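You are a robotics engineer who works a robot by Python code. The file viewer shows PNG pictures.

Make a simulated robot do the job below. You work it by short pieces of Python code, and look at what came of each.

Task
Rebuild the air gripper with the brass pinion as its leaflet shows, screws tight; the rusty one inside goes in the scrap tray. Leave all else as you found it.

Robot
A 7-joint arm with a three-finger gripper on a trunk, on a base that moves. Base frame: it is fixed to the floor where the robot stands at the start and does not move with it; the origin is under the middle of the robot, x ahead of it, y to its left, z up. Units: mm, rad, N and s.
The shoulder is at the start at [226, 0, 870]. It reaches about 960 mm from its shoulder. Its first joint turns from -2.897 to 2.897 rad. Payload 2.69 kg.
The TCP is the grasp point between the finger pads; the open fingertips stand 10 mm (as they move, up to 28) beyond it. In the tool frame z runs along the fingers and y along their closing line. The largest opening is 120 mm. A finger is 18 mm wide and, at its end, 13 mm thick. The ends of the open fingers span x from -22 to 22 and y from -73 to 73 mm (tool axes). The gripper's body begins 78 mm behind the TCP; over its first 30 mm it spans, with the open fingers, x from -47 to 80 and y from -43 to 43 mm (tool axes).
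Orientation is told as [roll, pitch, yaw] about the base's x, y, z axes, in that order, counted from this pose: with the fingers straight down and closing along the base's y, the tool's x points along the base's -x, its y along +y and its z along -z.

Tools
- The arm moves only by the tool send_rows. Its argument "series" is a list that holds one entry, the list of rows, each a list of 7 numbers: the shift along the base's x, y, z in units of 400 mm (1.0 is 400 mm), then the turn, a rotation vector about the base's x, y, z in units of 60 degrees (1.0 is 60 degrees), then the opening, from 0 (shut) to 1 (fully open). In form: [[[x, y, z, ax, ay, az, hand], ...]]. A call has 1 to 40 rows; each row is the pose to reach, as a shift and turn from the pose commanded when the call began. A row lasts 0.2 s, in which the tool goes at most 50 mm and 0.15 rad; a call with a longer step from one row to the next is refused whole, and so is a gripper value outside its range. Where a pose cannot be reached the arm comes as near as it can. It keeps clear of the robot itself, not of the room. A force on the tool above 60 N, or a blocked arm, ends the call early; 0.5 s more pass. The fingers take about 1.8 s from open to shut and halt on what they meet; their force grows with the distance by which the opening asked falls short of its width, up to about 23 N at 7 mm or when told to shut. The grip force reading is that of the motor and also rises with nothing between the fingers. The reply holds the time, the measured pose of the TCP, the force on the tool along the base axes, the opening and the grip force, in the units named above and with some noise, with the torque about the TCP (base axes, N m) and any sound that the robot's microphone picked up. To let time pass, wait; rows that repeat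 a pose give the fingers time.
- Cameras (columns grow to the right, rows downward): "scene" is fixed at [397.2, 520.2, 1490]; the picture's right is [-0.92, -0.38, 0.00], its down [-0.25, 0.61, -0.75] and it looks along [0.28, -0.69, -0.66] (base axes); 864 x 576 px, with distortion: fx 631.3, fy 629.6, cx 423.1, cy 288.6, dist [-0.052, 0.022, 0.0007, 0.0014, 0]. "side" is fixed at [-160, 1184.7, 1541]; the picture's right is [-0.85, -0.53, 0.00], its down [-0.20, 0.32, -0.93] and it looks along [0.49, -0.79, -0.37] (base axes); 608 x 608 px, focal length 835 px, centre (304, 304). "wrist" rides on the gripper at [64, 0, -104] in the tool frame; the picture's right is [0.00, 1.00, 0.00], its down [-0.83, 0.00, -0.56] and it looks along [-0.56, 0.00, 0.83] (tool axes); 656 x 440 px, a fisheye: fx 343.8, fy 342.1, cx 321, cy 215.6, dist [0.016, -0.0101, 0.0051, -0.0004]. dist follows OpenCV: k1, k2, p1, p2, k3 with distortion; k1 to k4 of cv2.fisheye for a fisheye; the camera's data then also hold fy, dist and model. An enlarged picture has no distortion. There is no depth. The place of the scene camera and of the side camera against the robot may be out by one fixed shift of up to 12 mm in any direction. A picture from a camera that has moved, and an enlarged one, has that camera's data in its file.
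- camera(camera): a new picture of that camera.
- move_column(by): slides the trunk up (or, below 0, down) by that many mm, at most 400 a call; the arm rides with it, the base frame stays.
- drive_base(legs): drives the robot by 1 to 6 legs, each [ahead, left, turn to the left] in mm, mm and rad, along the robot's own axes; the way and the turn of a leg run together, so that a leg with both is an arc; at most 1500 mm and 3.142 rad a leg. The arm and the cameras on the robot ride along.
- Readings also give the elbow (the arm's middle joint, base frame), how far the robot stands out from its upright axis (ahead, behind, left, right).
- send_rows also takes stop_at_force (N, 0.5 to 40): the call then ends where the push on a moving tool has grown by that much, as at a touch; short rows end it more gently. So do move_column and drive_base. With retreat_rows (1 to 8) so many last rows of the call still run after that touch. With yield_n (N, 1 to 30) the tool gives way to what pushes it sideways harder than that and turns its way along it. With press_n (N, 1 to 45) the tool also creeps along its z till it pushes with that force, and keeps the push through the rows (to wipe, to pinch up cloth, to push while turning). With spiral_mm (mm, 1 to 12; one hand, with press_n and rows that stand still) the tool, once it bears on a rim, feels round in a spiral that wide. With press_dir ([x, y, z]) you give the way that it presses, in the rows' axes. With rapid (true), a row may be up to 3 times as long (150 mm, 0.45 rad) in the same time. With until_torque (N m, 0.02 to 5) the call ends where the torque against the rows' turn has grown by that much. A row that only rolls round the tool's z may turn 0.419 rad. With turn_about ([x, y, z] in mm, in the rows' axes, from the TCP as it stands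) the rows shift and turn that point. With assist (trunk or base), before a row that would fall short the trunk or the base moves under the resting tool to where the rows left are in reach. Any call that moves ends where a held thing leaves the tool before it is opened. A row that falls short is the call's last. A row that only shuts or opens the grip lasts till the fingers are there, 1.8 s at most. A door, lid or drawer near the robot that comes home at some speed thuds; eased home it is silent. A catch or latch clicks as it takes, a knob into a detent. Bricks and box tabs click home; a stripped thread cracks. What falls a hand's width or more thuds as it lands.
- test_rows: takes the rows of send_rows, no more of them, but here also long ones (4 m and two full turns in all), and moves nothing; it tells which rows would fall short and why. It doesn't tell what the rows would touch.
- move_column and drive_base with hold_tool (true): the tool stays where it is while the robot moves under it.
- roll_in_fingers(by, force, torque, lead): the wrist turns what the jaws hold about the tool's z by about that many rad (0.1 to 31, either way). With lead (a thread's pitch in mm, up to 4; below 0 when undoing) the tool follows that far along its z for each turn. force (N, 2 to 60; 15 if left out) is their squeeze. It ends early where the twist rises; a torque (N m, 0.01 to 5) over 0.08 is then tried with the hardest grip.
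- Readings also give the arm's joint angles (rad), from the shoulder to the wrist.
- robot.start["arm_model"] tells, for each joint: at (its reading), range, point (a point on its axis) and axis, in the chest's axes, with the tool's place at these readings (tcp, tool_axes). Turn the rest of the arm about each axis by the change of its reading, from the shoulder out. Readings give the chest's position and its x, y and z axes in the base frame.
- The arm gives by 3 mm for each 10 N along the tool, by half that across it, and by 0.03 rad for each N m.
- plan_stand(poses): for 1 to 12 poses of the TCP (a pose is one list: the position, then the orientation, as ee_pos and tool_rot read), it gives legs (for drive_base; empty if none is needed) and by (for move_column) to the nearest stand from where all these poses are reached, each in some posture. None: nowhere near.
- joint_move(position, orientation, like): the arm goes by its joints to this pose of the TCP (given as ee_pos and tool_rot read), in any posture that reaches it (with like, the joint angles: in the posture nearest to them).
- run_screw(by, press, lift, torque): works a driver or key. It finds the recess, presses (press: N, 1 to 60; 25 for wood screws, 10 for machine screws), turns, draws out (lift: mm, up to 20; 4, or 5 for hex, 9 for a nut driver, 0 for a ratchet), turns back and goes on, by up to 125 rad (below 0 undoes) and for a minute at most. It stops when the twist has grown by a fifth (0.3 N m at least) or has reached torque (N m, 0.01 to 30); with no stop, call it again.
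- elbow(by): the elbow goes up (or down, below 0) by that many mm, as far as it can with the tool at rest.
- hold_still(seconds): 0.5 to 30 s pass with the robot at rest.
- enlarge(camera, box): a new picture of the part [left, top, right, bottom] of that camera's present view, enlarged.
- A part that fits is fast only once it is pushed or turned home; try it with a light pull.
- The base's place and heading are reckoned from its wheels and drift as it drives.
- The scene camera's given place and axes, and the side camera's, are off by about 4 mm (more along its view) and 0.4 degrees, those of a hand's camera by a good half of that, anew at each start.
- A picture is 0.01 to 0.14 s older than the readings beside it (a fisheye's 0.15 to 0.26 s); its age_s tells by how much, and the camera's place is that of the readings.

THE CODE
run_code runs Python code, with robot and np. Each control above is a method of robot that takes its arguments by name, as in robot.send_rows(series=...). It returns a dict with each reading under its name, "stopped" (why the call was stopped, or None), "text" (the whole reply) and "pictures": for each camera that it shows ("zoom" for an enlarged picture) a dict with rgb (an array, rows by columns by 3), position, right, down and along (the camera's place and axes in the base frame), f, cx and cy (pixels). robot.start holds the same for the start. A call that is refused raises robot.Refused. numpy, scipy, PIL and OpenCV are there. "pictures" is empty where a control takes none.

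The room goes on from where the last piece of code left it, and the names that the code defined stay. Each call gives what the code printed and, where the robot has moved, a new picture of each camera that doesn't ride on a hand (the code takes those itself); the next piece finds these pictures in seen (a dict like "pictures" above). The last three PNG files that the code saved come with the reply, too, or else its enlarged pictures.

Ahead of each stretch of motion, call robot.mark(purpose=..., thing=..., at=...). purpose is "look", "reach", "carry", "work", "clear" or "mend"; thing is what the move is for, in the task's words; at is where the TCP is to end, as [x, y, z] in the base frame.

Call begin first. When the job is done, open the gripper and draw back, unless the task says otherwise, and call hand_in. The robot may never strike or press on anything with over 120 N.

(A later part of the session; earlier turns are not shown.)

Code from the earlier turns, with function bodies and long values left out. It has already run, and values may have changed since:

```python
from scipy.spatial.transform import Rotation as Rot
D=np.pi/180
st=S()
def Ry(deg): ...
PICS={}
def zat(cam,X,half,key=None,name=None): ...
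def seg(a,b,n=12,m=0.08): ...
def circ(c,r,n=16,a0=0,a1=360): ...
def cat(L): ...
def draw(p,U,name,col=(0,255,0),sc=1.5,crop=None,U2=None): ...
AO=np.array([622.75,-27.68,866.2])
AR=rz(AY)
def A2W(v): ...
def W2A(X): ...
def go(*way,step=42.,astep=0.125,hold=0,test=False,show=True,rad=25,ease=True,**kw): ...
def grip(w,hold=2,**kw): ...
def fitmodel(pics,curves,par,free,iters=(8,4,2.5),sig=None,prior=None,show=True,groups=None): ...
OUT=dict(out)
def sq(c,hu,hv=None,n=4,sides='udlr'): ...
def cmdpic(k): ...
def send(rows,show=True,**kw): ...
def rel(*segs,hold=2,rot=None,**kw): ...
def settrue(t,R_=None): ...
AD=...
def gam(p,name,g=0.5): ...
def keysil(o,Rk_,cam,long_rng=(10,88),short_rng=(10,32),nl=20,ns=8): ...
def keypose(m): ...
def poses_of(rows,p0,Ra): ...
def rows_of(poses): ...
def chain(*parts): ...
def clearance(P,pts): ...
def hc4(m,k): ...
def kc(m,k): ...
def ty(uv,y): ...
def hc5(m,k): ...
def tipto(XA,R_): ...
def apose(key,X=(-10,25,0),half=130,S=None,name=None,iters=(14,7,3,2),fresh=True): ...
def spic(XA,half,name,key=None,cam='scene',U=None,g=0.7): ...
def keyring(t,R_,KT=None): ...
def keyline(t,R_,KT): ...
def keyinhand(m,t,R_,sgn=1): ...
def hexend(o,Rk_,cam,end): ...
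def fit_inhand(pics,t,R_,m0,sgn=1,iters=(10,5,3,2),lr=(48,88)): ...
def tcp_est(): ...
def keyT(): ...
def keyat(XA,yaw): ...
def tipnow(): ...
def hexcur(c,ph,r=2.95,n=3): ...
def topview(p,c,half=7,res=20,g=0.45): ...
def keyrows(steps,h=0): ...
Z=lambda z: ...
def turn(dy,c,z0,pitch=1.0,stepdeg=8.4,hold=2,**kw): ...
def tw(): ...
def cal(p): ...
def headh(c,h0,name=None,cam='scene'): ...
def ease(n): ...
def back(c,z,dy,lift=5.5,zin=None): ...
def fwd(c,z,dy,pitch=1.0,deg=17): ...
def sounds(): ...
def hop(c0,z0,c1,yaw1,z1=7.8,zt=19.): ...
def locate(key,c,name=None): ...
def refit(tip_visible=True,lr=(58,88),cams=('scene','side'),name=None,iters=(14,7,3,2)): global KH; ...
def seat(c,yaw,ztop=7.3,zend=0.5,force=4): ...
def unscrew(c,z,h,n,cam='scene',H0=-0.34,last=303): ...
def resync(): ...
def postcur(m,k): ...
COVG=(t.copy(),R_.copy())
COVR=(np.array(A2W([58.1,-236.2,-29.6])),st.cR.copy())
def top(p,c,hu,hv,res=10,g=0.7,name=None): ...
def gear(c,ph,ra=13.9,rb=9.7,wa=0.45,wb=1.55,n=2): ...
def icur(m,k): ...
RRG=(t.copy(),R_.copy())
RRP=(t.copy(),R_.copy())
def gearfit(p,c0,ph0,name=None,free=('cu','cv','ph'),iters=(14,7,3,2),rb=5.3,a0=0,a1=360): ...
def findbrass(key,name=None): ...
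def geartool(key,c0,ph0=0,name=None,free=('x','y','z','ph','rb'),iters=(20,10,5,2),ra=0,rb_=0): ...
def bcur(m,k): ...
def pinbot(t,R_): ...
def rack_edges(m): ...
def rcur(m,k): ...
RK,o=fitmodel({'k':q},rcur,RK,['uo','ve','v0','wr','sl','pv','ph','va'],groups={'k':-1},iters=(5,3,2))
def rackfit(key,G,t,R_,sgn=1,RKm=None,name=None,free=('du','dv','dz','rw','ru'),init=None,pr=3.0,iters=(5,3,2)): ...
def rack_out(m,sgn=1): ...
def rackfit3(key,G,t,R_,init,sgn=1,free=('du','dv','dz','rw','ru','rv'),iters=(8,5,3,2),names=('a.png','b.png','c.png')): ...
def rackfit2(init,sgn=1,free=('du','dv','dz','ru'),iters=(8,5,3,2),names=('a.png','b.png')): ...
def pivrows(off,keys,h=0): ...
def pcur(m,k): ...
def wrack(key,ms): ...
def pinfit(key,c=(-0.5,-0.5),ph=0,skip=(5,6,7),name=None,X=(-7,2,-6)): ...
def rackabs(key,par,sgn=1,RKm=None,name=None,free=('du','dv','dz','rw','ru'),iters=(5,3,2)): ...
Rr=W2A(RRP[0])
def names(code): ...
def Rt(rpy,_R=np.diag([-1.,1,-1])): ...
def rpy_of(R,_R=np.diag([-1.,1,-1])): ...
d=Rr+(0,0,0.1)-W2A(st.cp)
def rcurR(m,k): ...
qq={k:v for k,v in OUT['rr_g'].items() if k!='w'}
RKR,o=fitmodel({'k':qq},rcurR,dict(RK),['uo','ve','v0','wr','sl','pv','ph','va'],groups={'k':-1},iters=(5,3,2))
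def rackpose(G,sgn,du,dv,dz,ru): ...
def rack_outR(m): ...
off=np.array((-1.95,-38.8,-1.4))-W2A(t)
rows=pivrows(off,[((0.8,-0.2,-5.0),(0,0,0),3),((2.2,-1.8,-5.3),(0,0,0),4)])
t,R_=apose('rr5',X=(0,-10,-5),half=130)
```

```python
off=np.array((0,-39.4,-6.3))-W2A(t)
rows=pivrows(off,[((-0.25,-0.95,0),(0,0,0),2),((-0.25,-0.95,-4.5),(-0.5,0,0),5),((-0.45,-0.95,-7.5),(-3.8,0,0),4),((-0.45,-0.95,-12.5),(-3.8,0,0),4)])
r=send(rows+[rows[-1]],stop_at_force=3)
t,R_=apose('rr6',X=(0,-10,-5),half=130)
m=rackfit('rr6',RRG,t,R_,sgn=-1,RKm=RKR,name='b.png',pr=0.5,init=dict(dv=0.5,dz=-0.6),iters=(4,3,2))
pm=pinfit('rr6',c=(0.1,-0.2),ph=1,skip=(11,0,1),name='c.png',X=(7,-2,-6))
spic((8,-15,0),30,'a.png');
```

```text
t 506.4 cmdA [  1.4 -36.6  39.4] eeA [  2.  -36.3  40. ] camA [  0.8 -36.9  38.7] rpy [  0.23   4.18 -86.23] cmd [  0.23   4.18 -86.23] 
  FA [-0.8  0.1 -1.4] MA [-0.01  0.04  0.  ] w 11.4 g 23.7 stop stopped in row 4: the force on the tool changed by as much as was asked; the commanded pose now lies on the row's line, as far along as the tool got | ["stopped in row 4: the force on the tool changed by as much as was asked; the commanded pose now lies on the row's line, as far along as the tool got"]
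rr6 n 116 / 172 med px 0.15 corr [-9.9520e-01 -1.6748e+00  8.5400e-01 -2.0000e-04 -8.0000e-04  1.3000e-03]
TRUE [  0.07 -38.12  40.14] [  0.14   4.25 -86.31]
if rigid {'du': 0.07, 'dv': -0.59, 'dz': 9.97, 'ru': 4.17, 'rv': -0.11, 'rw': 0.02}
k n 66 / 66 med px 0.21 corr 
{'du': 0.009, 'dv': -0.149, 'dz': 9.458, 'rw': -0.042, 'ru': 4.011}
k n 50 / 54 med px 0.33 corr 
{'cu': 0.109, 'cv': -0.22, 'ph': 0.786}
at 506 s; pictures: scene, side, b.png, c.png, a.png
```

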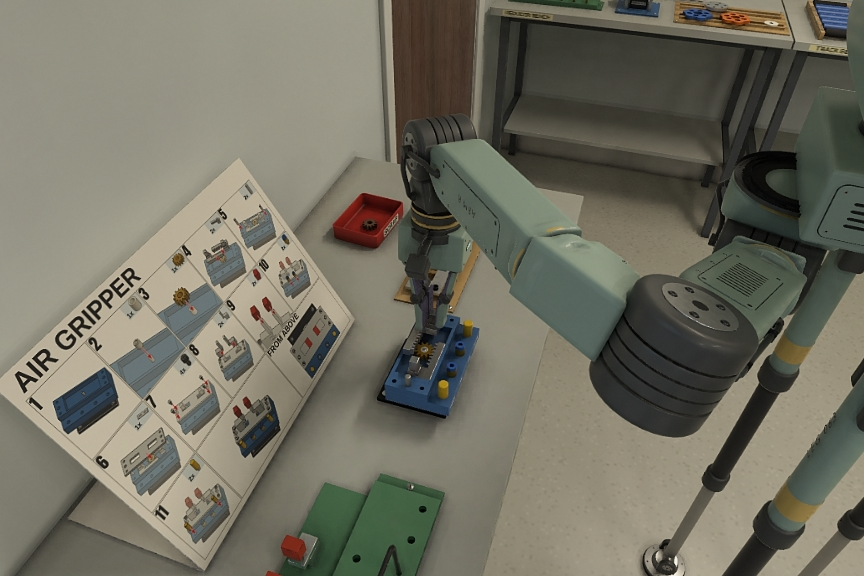

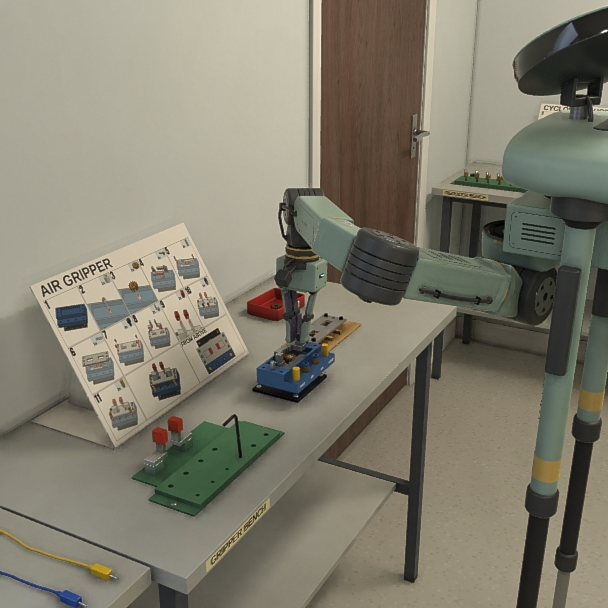

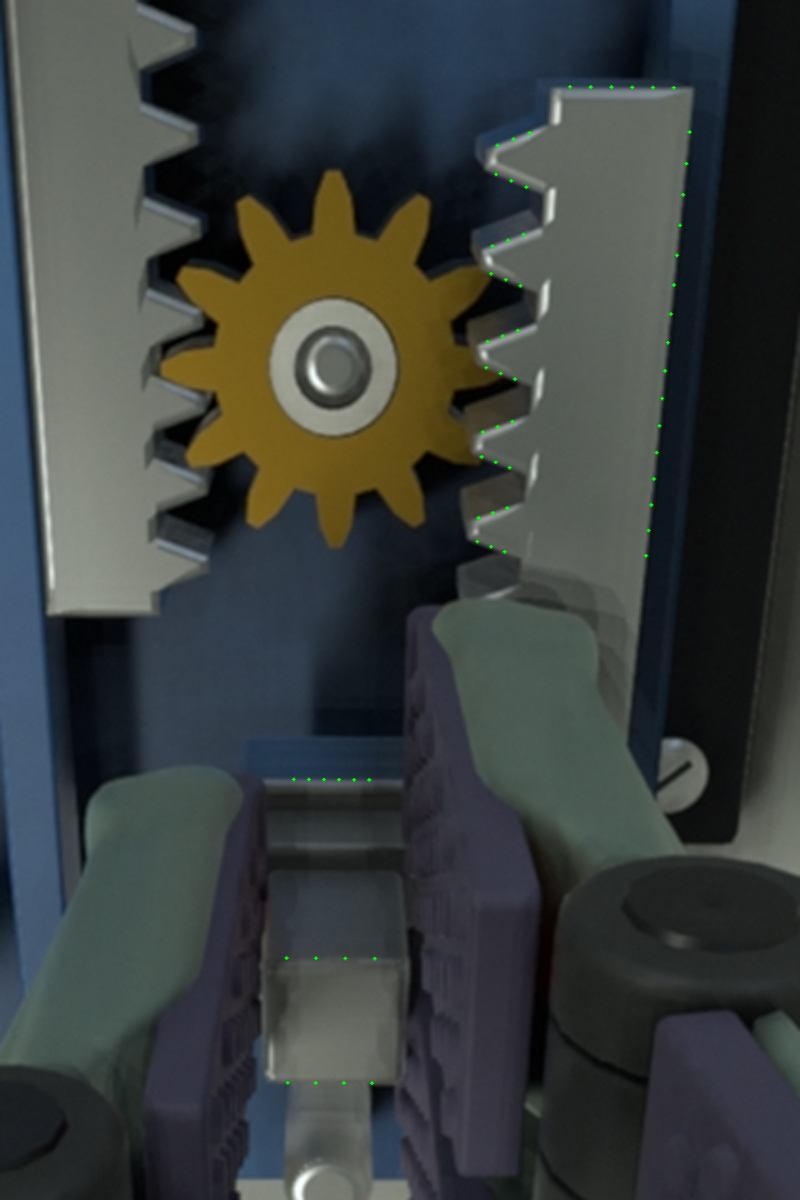

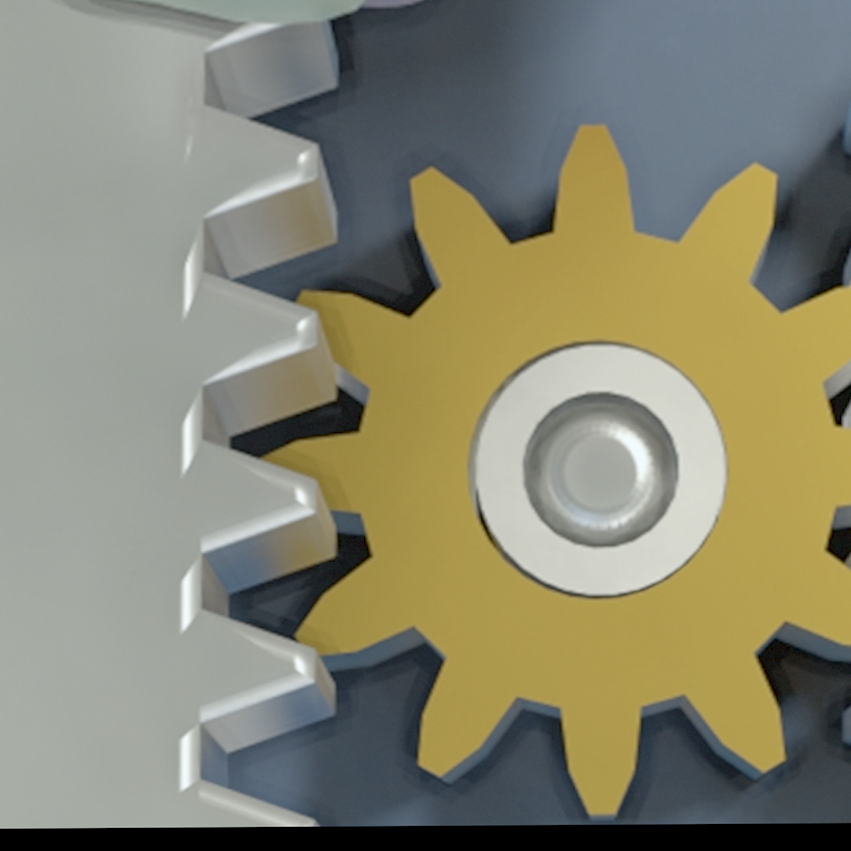

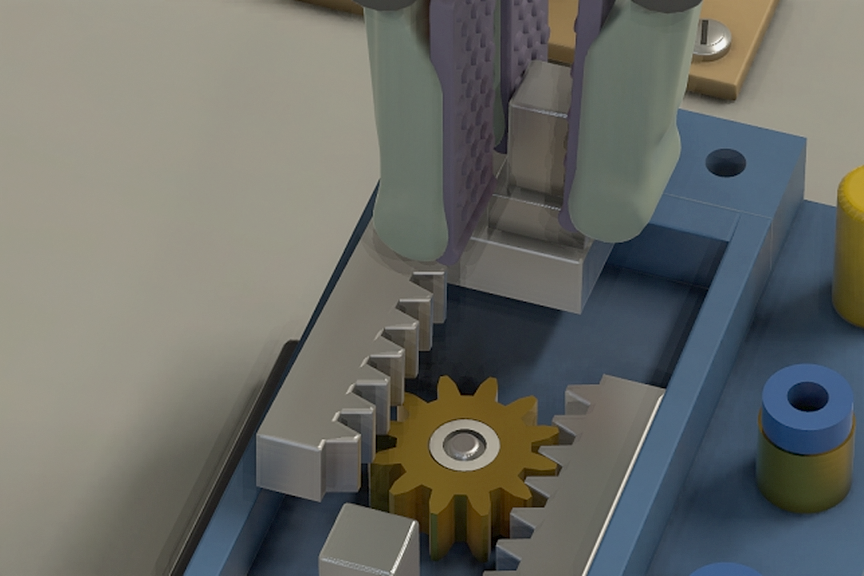

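```python
off=np.array((0,-40.1,-6.8))-W2A(t)
rows=pivrows(off,[((0.05,0,-4.2),(-0.6,0,0),5),((-0.1,0,-7),(-3.8,0,0),4),((-0.1,0,-12),(-3.8,0,0),4)])
r=send(rows+[rows[-1]],stop_at_force=4.5)
t,R_=apose('rr7',X=(0,-10,-5),half=130)
m=rackfit('rr7',RRG,t,R_,sgn=-1,RKm=RKR,name='b.png',pr=0.5,init=dict(dv=0.5,dz=-0.6),iters=(4,3,2))
pm=pinfit('rr7',c=(0.1,-0.2),ph=1,skip=(11,0,1),name='c.png',X=(7,-2,-6))
spic((8,-15,0),30,'a.png');
```

```text
t 507.8 cmdA [  1.8 -35.9  38. ] eeA [  1.3 -35.7  38. ] camA [  2.3 -36.1  38. ] rpy [  0.11   4.18 -86.23] cmd [  0.11   4.18 -86.23] 
  FA [-0.9  1.1 -2.1] MA [ 0.13  0.08 -0.04] w 11.4 g 22.8 stop stopped in row 4: the force on the tool changed by as much as was asked; the commanded pose now lies on the row's line, as far along as the tool got | ["stopped in row 4: the force on the tool changed by as much as was asked; the commanded pose now lies on the row's line, as far along as the tool got"]
rr7 n 115 / 171 med px 0.15 corr [-1.4936e+00 -2.2115e+00  7.0930e-01  5.0000e-04 -6.0000e-04  1.5000e-03]
TRUE [  0.12 -37.96  38.68] [  0.13   4.21 -86.31]
if rigid {'du': 0.1, 'dv': -0.47, 'dz': 8.52, 'ru': 4.13, 'rv': -0.1, 'rw': 0.02}
k n 66 / 66 med px 0.2 corr 
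{'du': -0.002, 'dv': -0.031, 'dz': 8.016, 'rw': -0.144, 'ru': 3.937}
k n 52 / 54 med px 0.39 corr 
{'cu': 0.134, 'cv': -0.216, 'ph': 0.79}
at 508 s; pictures: scene, side, b.png, c.png, a.png
```

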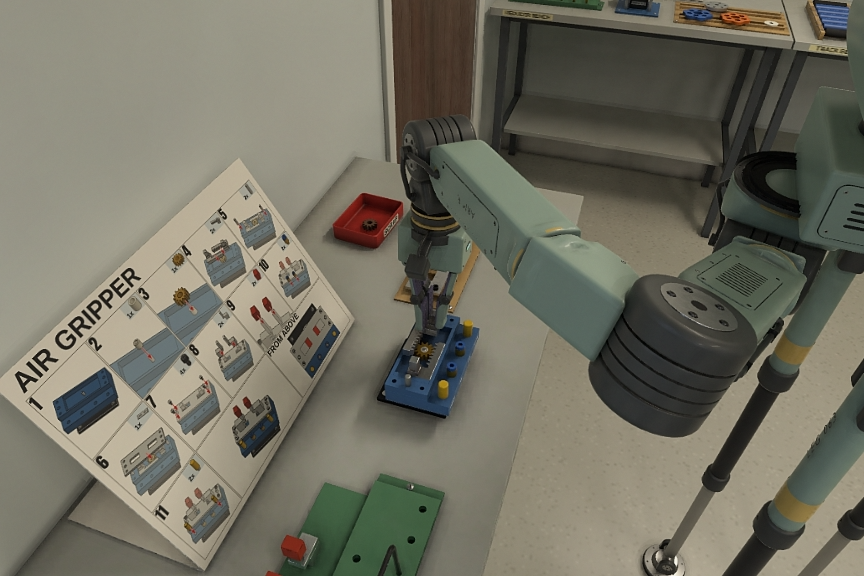

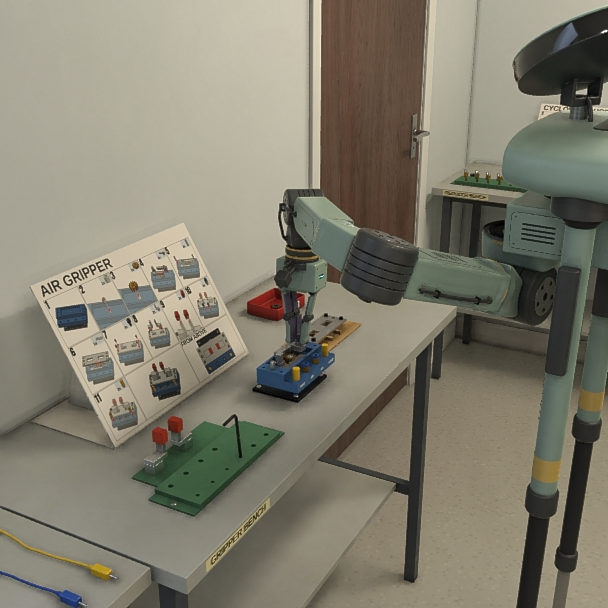

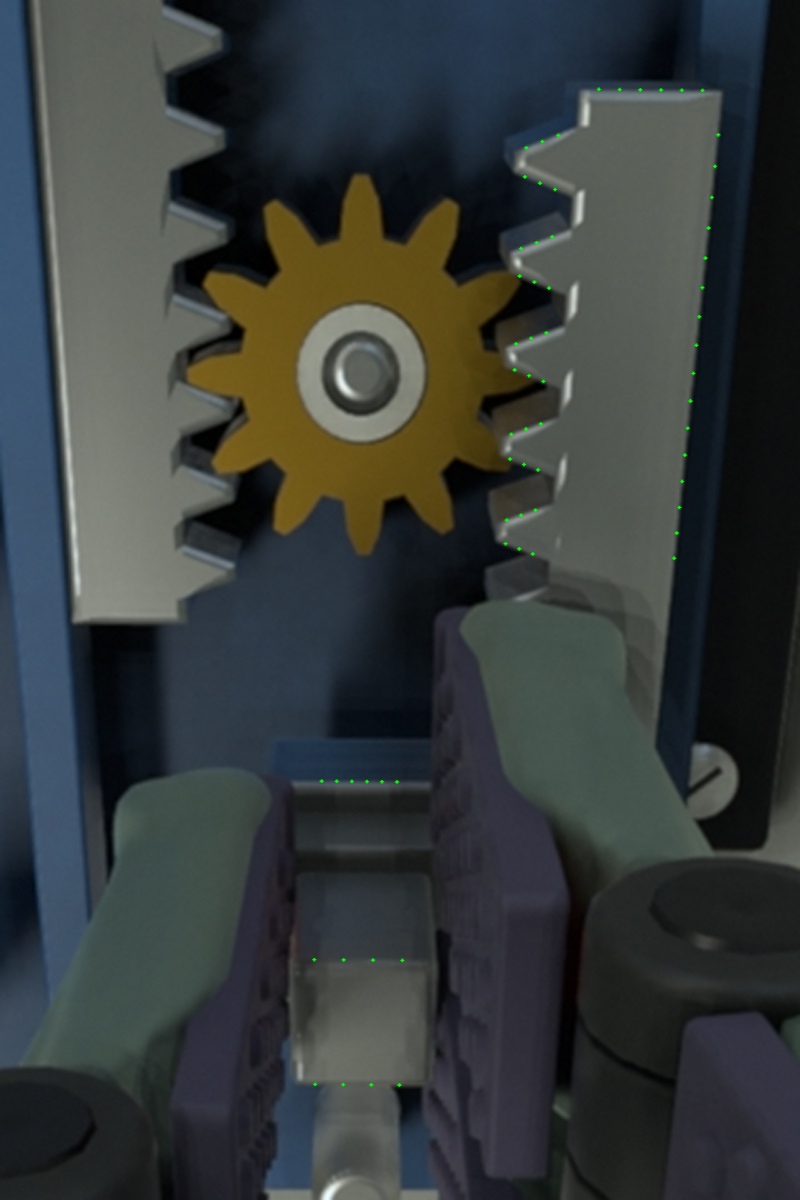

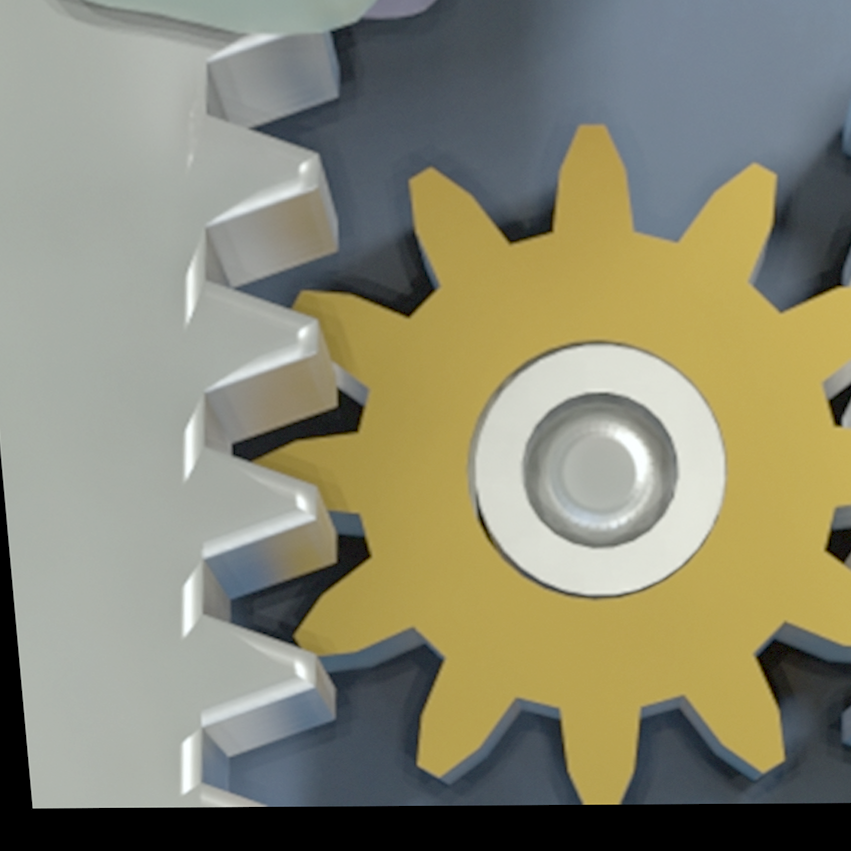

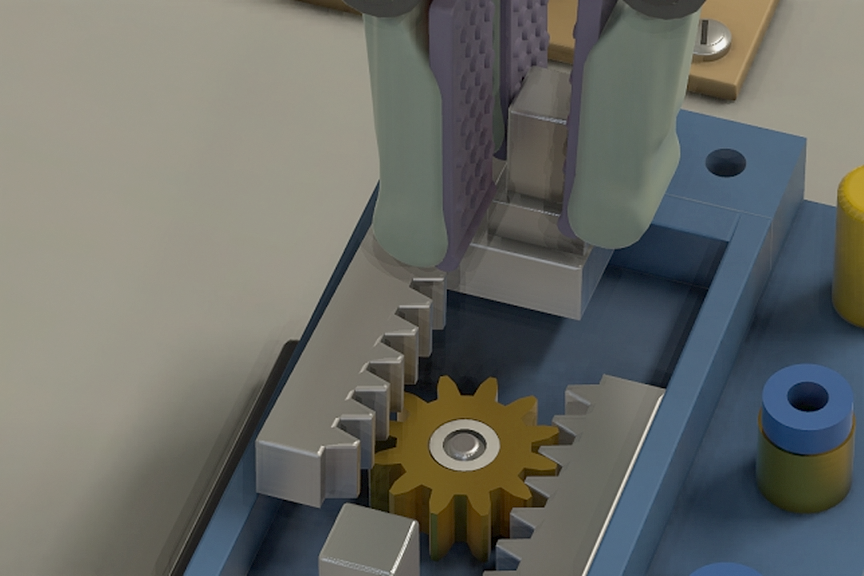

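```python
off=np.array((0,-40.0,-8.3))-W2A(t)
rows=pivrows(off,[((-0.12,0.3,-0.6),(-0.2,0,0.1),1),((-0.12,0.35,-3),(-1.2,0,0.1),3),((-0.25,0.35,-5.5),(-3.7,0,0.1),3),((-0.25,0.35,-10.5),(-3.7,0,0.1),4)])
r=send(rows+[rows[-1]],stop_at_force=5.5)
t,R_=apose('rr8',X=(0,-10,-5),half=130)
m=rackfit('rr8',RRG,t,R_,sgn=-1,RKm=RKR,name='b.png',pr=0.5,init=dict(dv=0.5,dz=-0.6),iters=(4,3,2))
pm=pinfit('rr8',c=(0.1,-0.2),ph=1,skip=(11,0,1),name='c.png',X=(7,-2,-6))
spic((8,-15,0),30,'a.png');
```

```text
t 510.7 cmdA [  1.8 -33.6  30.1] eeA [  1.7 -33.1  31.1] camA [  2. -34.  29.] rpy [ 2.300e-01  6.000e-02 -8.617e+01] cmd [ 2.300e-01  6.000e-02 -8.617e+01] 
  FA [-0.2  1.1  0.1] MA [ 0.04 -0.03  0.03] w 11.4 g 23.0 stop stopped in row 12: the force on the tool changed by as much as was asked; the commanded pose now lies on the row's line, as far along as the tool got | ["stopped in row 12: the force on the tool changed by as much as was asked; the commanded pose now lies on the row's line, as far along as the tool got"]
rr8 n 112 / 168 med px 0.16 corr [-1.3163e+00 -1.8361e+00  9.4590e-01  4.0000e-04 -0.0000e+00  2.0000e-03]
TRUE [  0.09 -34.98  30.81] [  0.13   0.25 -86.3 ]
if rigid {'du': 0.08, 'dv': -0.69, 'dz': 0.94, 'ru': 0.17, 'rv': -0.1, 'rw': 0.04}
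k n 66 / 66 med px 0.13 corr 
{'du': 0.017, 'dv': -0.32, 'dz': 0.329, 'rw': -0.013, 'ru': -0.004}
k n 44 / 54 med px 0.44 corr 
{'cu': 0.102, 'cv': -0.227, 'ph': 0.782}
at 511 s; pictures: scene, side, b.png, c.png, a.png
```

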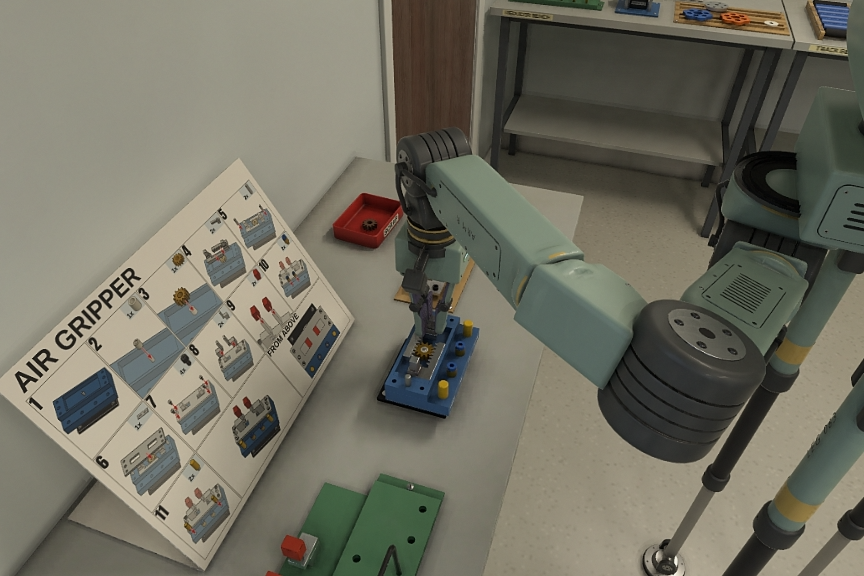

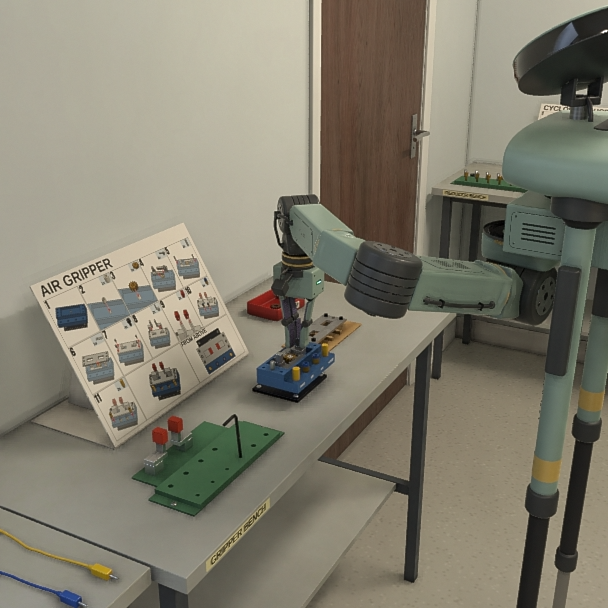

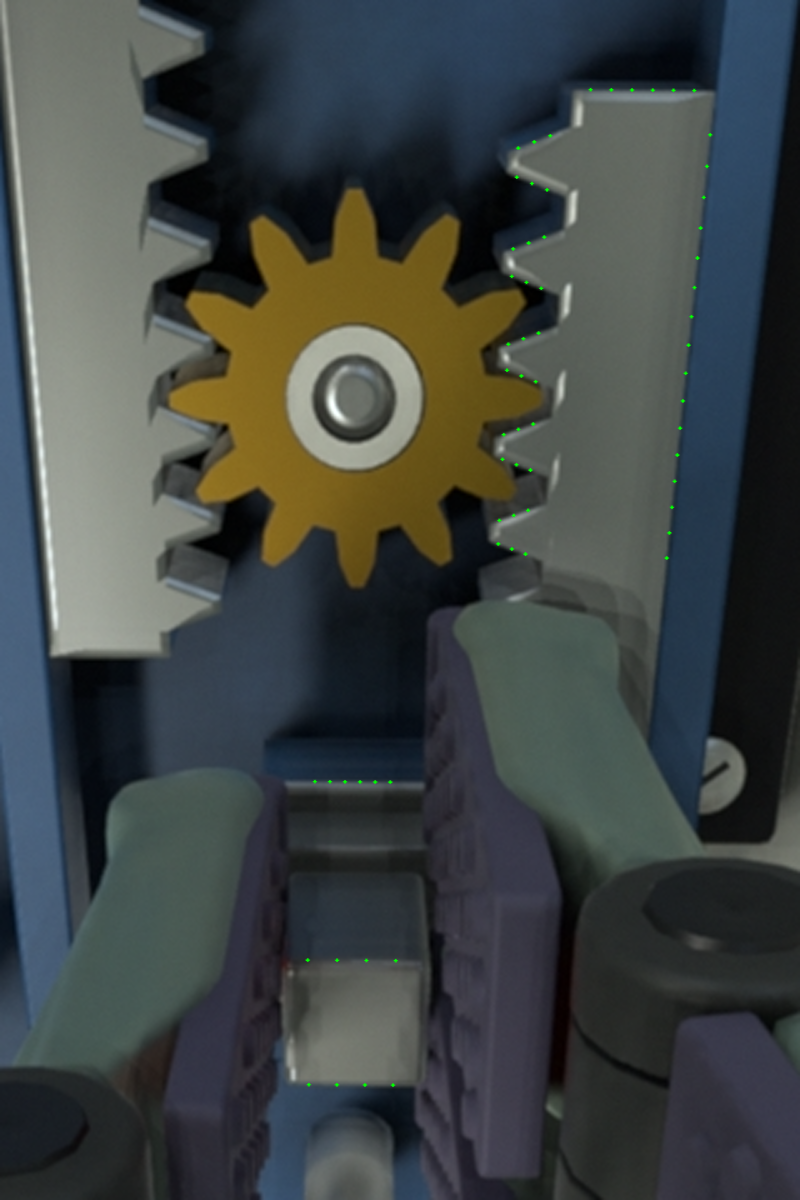

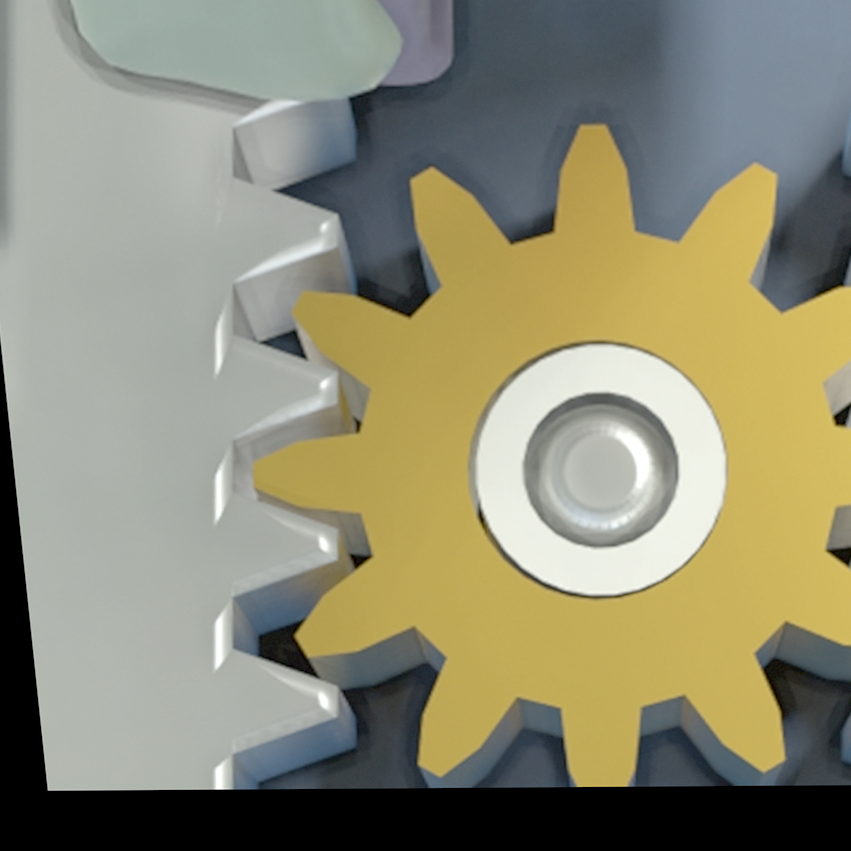

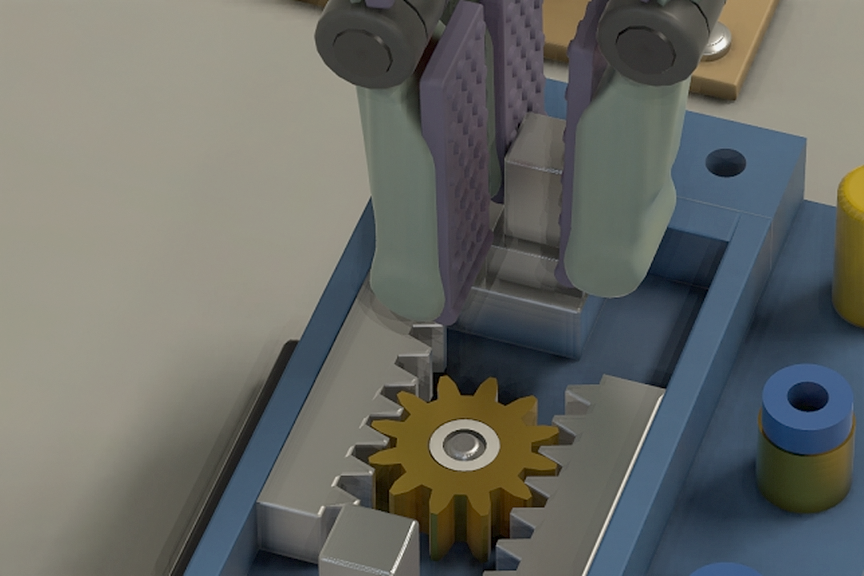

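```python
settrue(t,R_)
print(COVG,COVR)
print(list(PICS)[-75:])
print([k for k in OUT][-40:])
```

```text
(array([622.58399626, -28.08149846, 886.71690107]), array([[-0.06267006,  0.99799928,  0.00453611],
       [ 0.99805477,  0.06263531, -0.005041  ],
       [-0.00522653,  0.00421089, -0.99998684]])) (array([ 695.56647363, -259.76578407,  836.6       ]), array([[-0.06475048,  0.99787519,  0.00724425],
       [ 0.99789347,  0.06477735, -0.00353824],
       [-0.00399999,  0.00699989, -0.9999675 ]]))
['p1', 'p2', 'c1', 'c1w', 'c1s', 'c2', 'c3', 'c4', 'open_s', 'c5', 'o1', 'o1z', 'o1s', 'r0', 'rr_g', 'rr_up', 'rr_b', 'rr_park', 'lr0', 'lr_g', 'lr_up', 'lr_park', 'pi0', 'pi1', 'pi2', 'pi2z', 'pi3', 'pi3z', 'tray', 'tray2', 'tr1', 'br0', 'br1w', 'br1', 'br2', 'br2s', 'br3', 'br4', 'br5w', 'br5', 'br6w', 'br6', 'w', 'br7', 'br8', 'bush', 'pb0', 'pb0z', 'pb1', 'pb1z', 'pb2', 'pb2z', 'pb3', 'pb3z', 'lr2', 'lr3', 'lr4', 'lr5', 'lr6', 'lr7', 'z', 'lr8', 'lr9', 'lr10', 'lr11', 'lr12', 'lr13', 'lr14', 'rr2', 'rr3', 'rr4', 'rr5', 'rr6', 'rr7', 'rr8']
['p2', 'c1', 'c2', 'c3', 'o1', 'rr_g', 'rr_up', 'rr_park', 'lr0', 'lr_g', 'lr_up', 'lr_park', 'pi0', 'pi1', 'pi2', 'pi3', 'pb0', 'pb1', 'pb2', 'pb3', 'lr2', 'lr3', 'lr4', 'lr5', 'lr6', 'lr7', 'lr8', 'lr9', 'lr10', 'lr11', 'lr12', 'lr13', 'lr14', 'rr2', 'rr3', 'rr4', 'rr5', 'rr6', 'rr7', 'rr8']
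at 511 s; pictures: none, as the robot has not moved
```

```python
for k,n in (('c2','a.png'),('c3','b.png'),('c5','c.png')):
    gam(PICS[k],n,0.8); print(k,W2A(PICS[k]['tp']),PICS[k]['w'],PICS[k]['rgb'].shape)
for k in ('c1','c4'): print(k,W2A(PICS[k]['tp']),PICS[k]['w'],PICS[k]['rgb'].shape)
```

```text
c2 [ 0.40522717  2.45940866 21.        ] 66.5 (656, 656, 3)
c3 [ 0.60483252  2.44685055 20.9       ] 58.0 (656, 656, 3)
c5 [  58.96179057 -234.18435078  -28.7       ] 58.0 (440, 656, 3)
c1 [ 0.66696088  1.84175546 36.        ] 69.5 (656, 656, 3)
c4 [  54.93532014 -226.51639566   -0.3       ] 58.0 (440, 656, 3)
at 511 s; pictures: a.png, b.png, c.png
```

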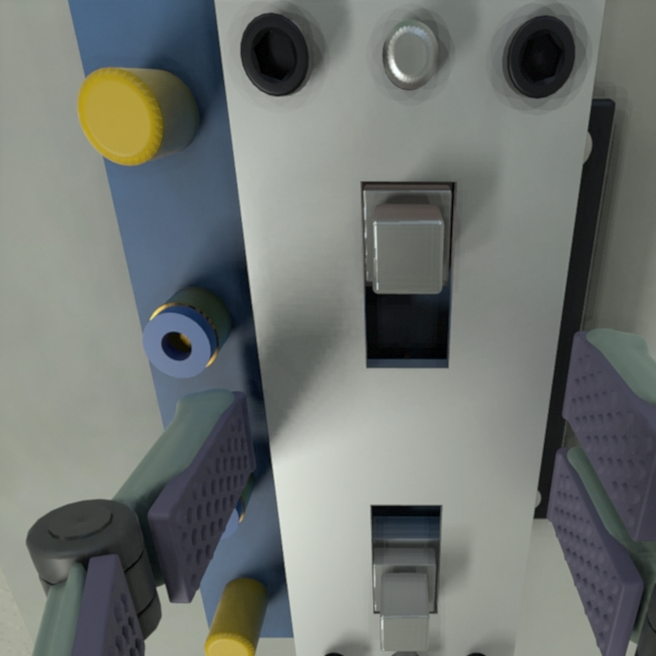

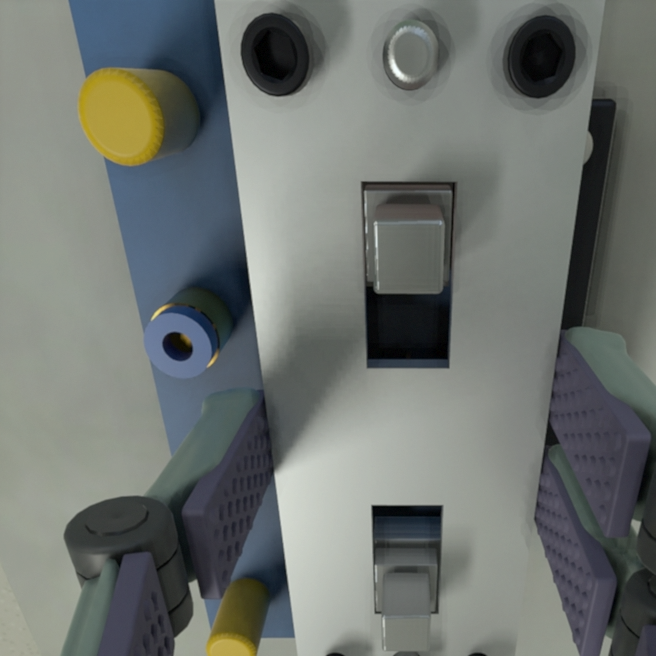

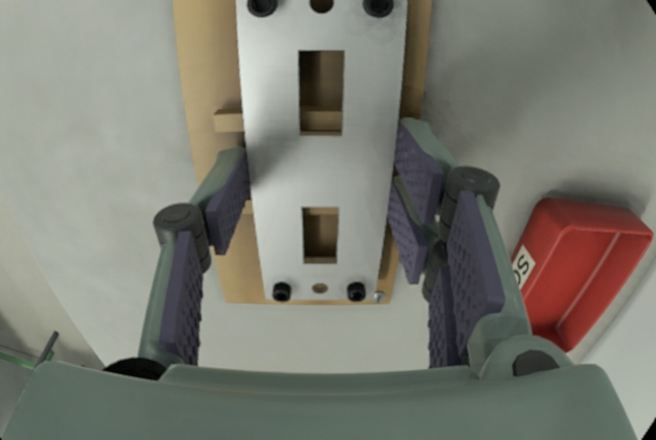

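```python
robot.mark(purpose='clear',thing='right rack',at=[float(x) for x in A2W((0,-35,58))])
grip(22,hold=0)
CR=W2A(COVR[0]); c=W2A(st.cp)
robot.mark(purpose='reach',thing='cover',at=[float(x) for x in COVR[0]])
go((A2W(c+(0,0,20)),Ry(273.7),28),(A2W((6,-55,62)),Ry(273.7),45),(A2W((45,-180,45)),Ry(273.7),70),(A2W(CR+(0,0,42)),Ry(273.7),70),(A2W(CR+(0,0,16)),Ry(273.7),70),step=28,rad=12,hold=3)
def cover_edges(m):
    L=[]
    for s_ in(-1,1):
        L+=[seg([s_*29,-70,0],[s_*29,70,0],28,.02)]+sq([0,s_*(AD['slv']+AD['slw'])/2,0],AD['slu'],(AD['slw']-AD['slv'])/2,n=6)+[circ([0,s_*66,0],m['rh'],12)]
    return cat(L)
def coverfit(p,c0,yaw=0,name=None,free=('cu','cv','cz','rw'),iters=(12,6,3,2),rot=(0,0),keep=None):
    def cur(m,k):
        X,T=cover_edges(m)
        if keep is not None: kk=keep(X); X=X[kk]; T=T[kk]
        Q=Rot.from_rotvec(np.array([m['ru'],m['rv'],m['rw']])*D).as_matrix()
        return (X@Q.T+[m['cu'],m['cv'],m['cz']])@AR.T+AO,T@Q.T@AR.T
    q={k:v for k,v in p.items() if k!='w'}
    m,o=fitmodel({'k':q},cur,dict(cu=c0[0],cv=c0[1],cz=c0[2],rw=yaw,ru=rot[0],rv=rot[1],rh=4.3),list(free),groups={'k':-1},iters=iters)
    if name: draw(o['k'],o['k']['U'],name)
    return m
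zat('wrist',A2W(CR+(0,5,-20)),175,'cv0')
mc=coverfit(cmdpic('cv0'),CR+(0.2,0.4,-20.4),0,'a.png',free=('cu','cv','cz','rw','rh'))
```

```text
t 511.3 cmdA [  0.1 -35.   30.8] eeA [  1.7 -33.2  31.1] camA [  2. -34.  29.] rpy [ 2.300e-01  6.000e-02 -8.617e+01] cmd [  0.13   0.25 -86.3 ] 
  FA [-0.1  0.3 -0.6] MA [-0.02  0.   -0.01] w 21.9 g 0.0 stop None | []
t 514.4 cmdA [  58.1 -236.2  -13.6] eeA [  60.  -234.7  -13.5] camA [  60.5 -237.6  -15.1] rpy [ 6.000e-02 -1.700e-01 -8.617e+01] cmd [  0.    0.  -86.3] 
  FA [ 0.2 -0.5  0. ] MA [-0.04 -0.01  0.01] w 69.9 g 0.1 stop None | []
k n 128 / 128 med px 0.27 corr 
{'cu': 57.077, 'cv': -234.378, 'cz': -48.495, 'rw': 0.03, 'rh': 4.083}
at 514 s; pictures: scene, side, a.png
```

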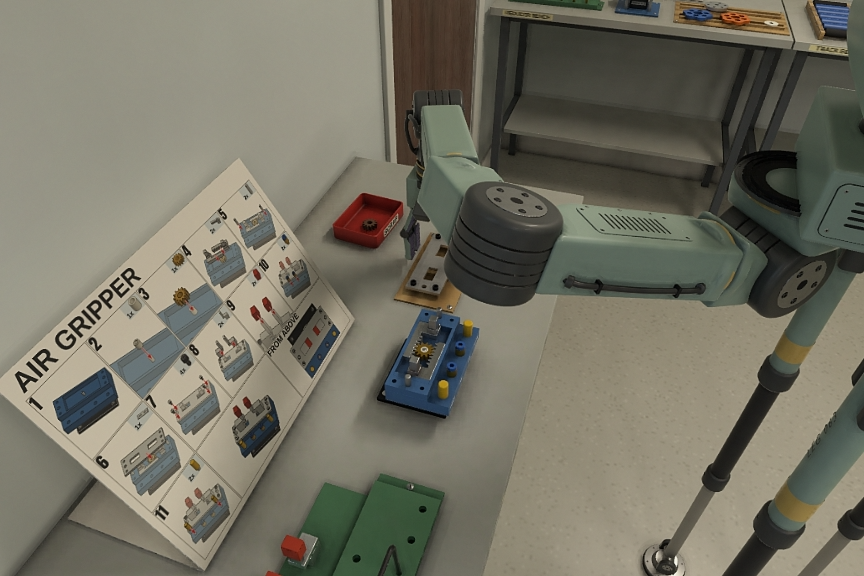

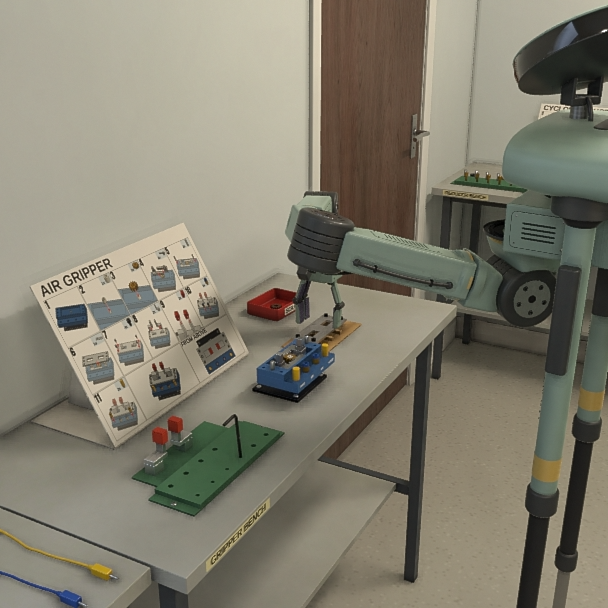

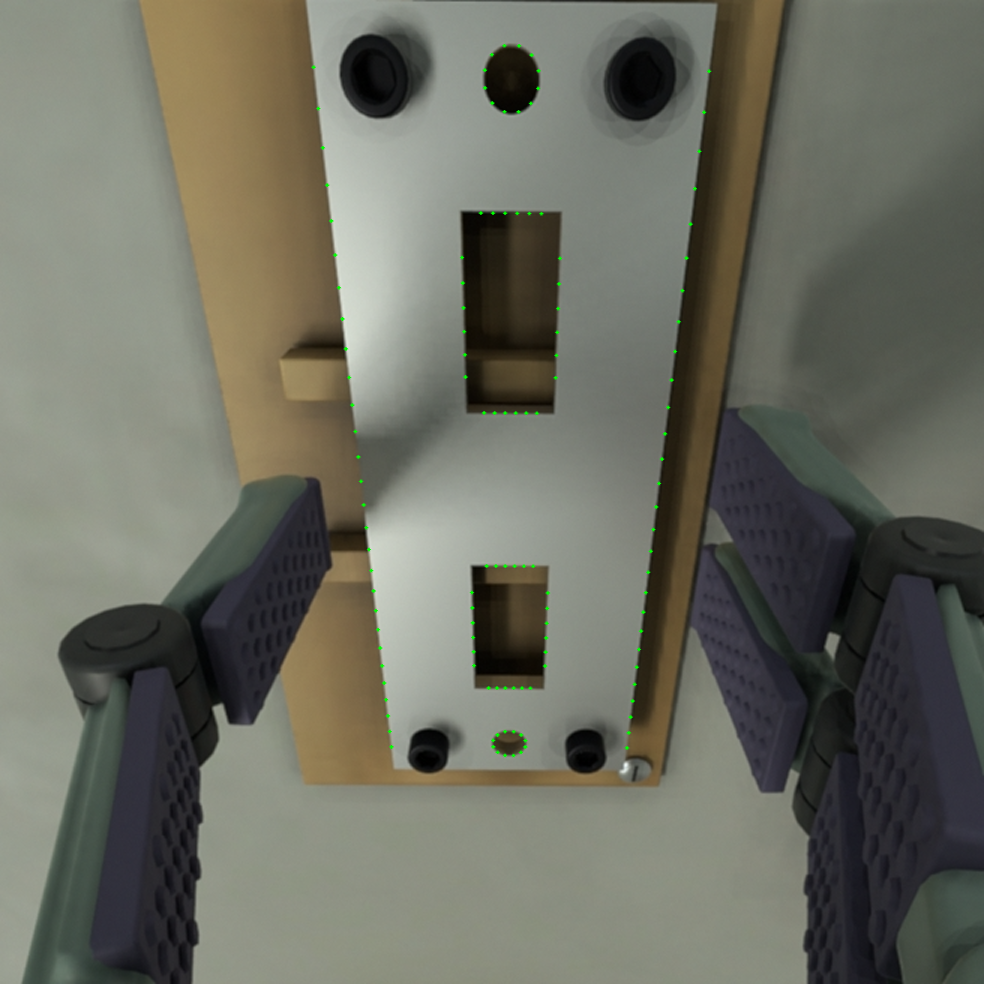

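```python
d=np.array((mc['cu']-0.1,mc['cv']-0.2,mc['cz']+20.6))-W2A(st.cp); print(d)
rel((d*(1,1,0.5),5,68),(d,4,66),hold=1,stop_at_force=5)
grip(0,hold=2)
zat('wrist',A2W(CR+(0,5,-20)),185,'cv1')
mc=coverfit(cmdpic('cv1'),(mc['cu'],mc['cv'],mc['cz']),0,'a.png',keep=lambda X:(abs(X[:,0])<28)|(X[:,1]>25)|(X[:,1]<-62))
print(np.array((mc['cu'],mc['cv'],mc['cz']))-W2A(st.cp))
```

```text
[ -1.12296031   1.62207249 -14.29491526]
t 516.2 cmdA [  57.  -234.6  -27.9] eeA [  58.6 -233.4  -27.8] camA [  59.7 -235.   -30.1] rpy [ 6.000e-02 -6.000e-02 -8.606e+01] cmd [  0.    0.  -86.3] 
  FA [ 0.3 -0.6 -0.4] MA [0.   0.   0.02] w 66.6 g 0.0 stop None | []
t 517.4 cmdA [  57.  -234.6  -27.9] eeA [  58.3 -233.4  -27.7] camA [  59.3 -234.8  -30.2] rpy [ 6.000e-02  6.000e-02 -8.606e+01] cmd [  0.    0.  -86.3] 
  FA [ 0.   0.2 -0.3] MA [ 0.01 -0.01 -0.02] w 57.9 g 22.8 stop None | []
k n 93 / 94 med px 0.44 corr 
{'cu': 57.167, 'cv': -234.644, 'cz': -48.883, 'rw': 0.076}
[  0.18967029  -0.06577923 -20.98781488]
at 517 s; pictures: scene, side, a.png
```

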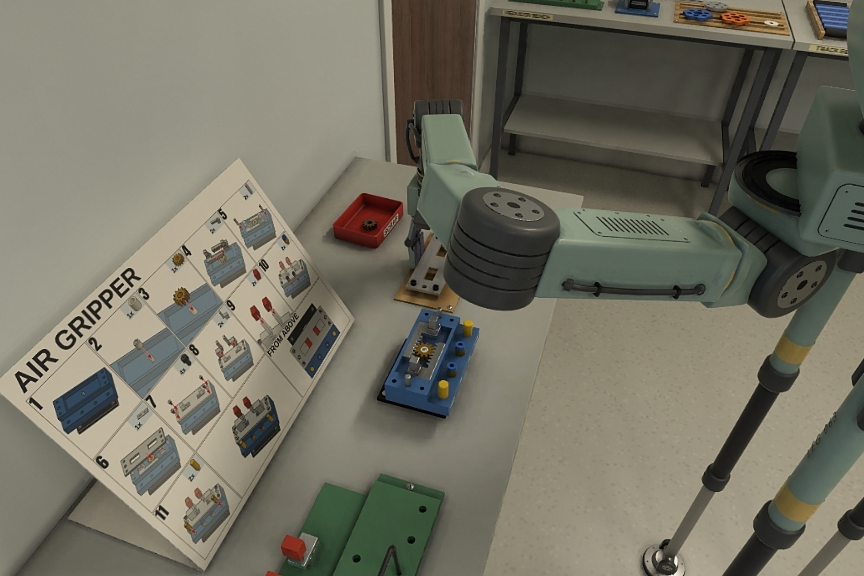

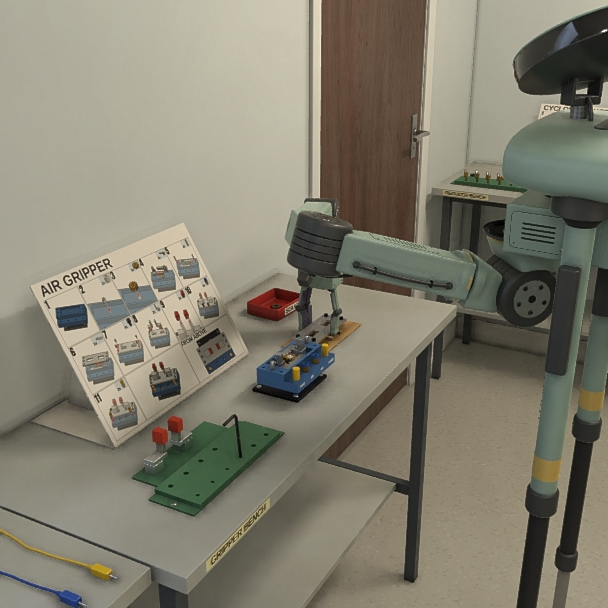

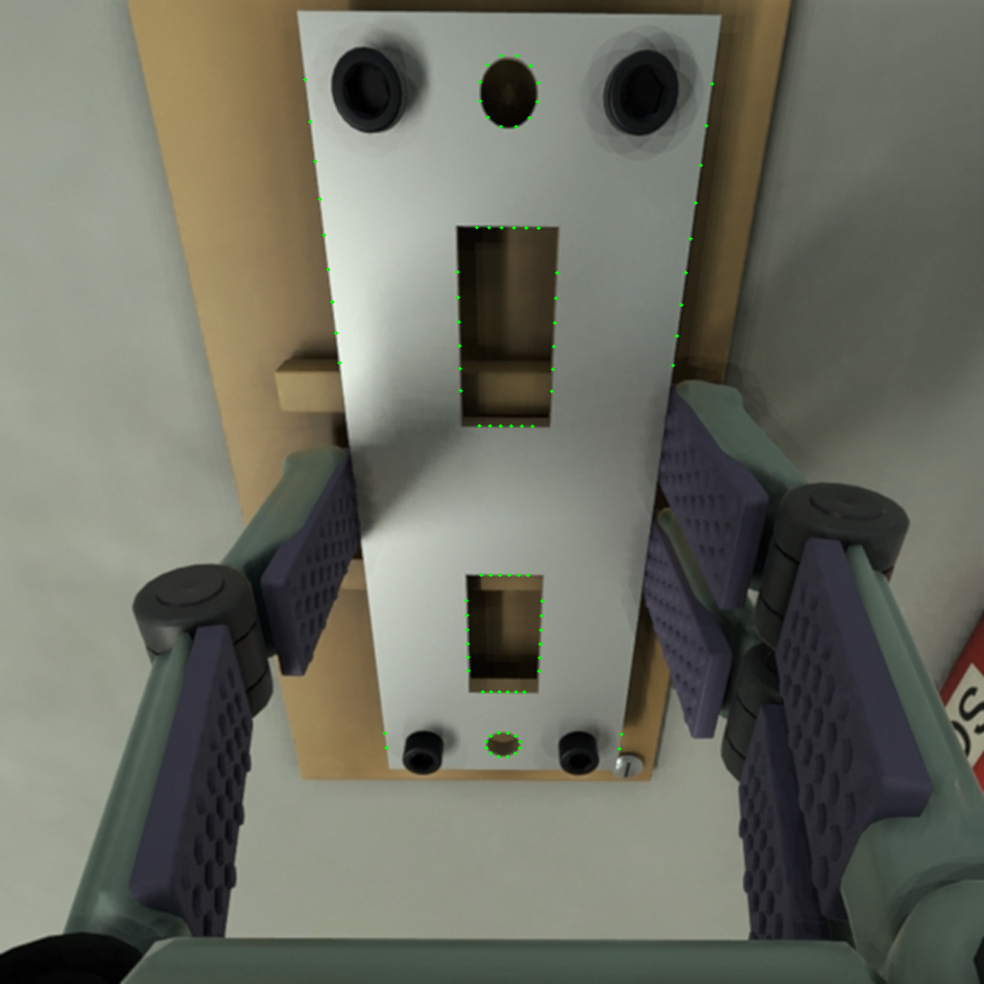

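```python
robot.mark(purpose='carry',thing='cover',at=[float(x) for x in A2W((-0.1,0,21))])
c=W2A(st.cp); Yc=Ry(273.55)
go((A2W(c+(0,0,25)),Ry(273.7),0),(A2W((45,-200,45)),Yc,0),(A2W((25,-150,63)),Yc,0),(A2W((2,-15,64)),Yc,0),(A2W((-0.1,0,60)),Yc,0),(A2W((-0.1,0,46)),Yc,0),step=22,rad=14,hold=3)
def coverpose(key,name=None,z=None):
    z=W2A(st.cp)[2]-21 if z is None else z
    S=dict(cover=False,jaws=[],screws=False,extra=[([-29.8,-75.5,z-5.3],[29.8,75.5,z+0.5])]+[([u-5.5,v-5.5,z-10],[u+5.5,v+5.5,z+6.5]) for u in(-19,19) for v in(-66,66)])
    t,R_=apose(key,X=(-10,12,0),half=175,S=S,name='b.png')
    c=W2A(t)+(0.15,0,-21)
    m=coverfit(OUT[key],c,0,name,keep=lambda X:(abs(X[:,0])<28)|(X[:,1]>25)|(X[:,1]<-62),free=('cu','cv','cz','rw','ru','rh'),iters=(8,4,2))
    return t,R_,m
t,R_,mc=coverpose('cv2','a.png')
spic((0,0,10),70,'c.png');
```

```text
t 521.5 cmdA [-0.1 -0.  46. ] eeA [ 2.1  2.8 46.3] camA [ 1.7  1.7 44.4] rpy [ 6.000e-02  6.000e-02 -8.606e+01] cmd [  0.     0.   -86.45] 
  FA [-0.2 -0.1 -1. ] MA [0.02 0.01 0.03] w 57.9 g 22.3 stop None | []
cv2 n 45 / 46 med px 0.15 corr [ 0.2638  0.082   0.18    0.     -0.0004 -0.0004]
TRUE [ 1.500e-01 -2.000e-02  4.622e+01] [ 1.30e-01  2.00e-02 -8.62e+01]
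k n 93 / 94 med px 0.25 corr 
{'cu': 0.193, 'cv': -0.16, 'cz': 25.057, 'rw': 0.033, 'ru': 0.08, 'rh': 4.103}
at 522 s; pictures: scene, side, b.png, a.png, c.png
```

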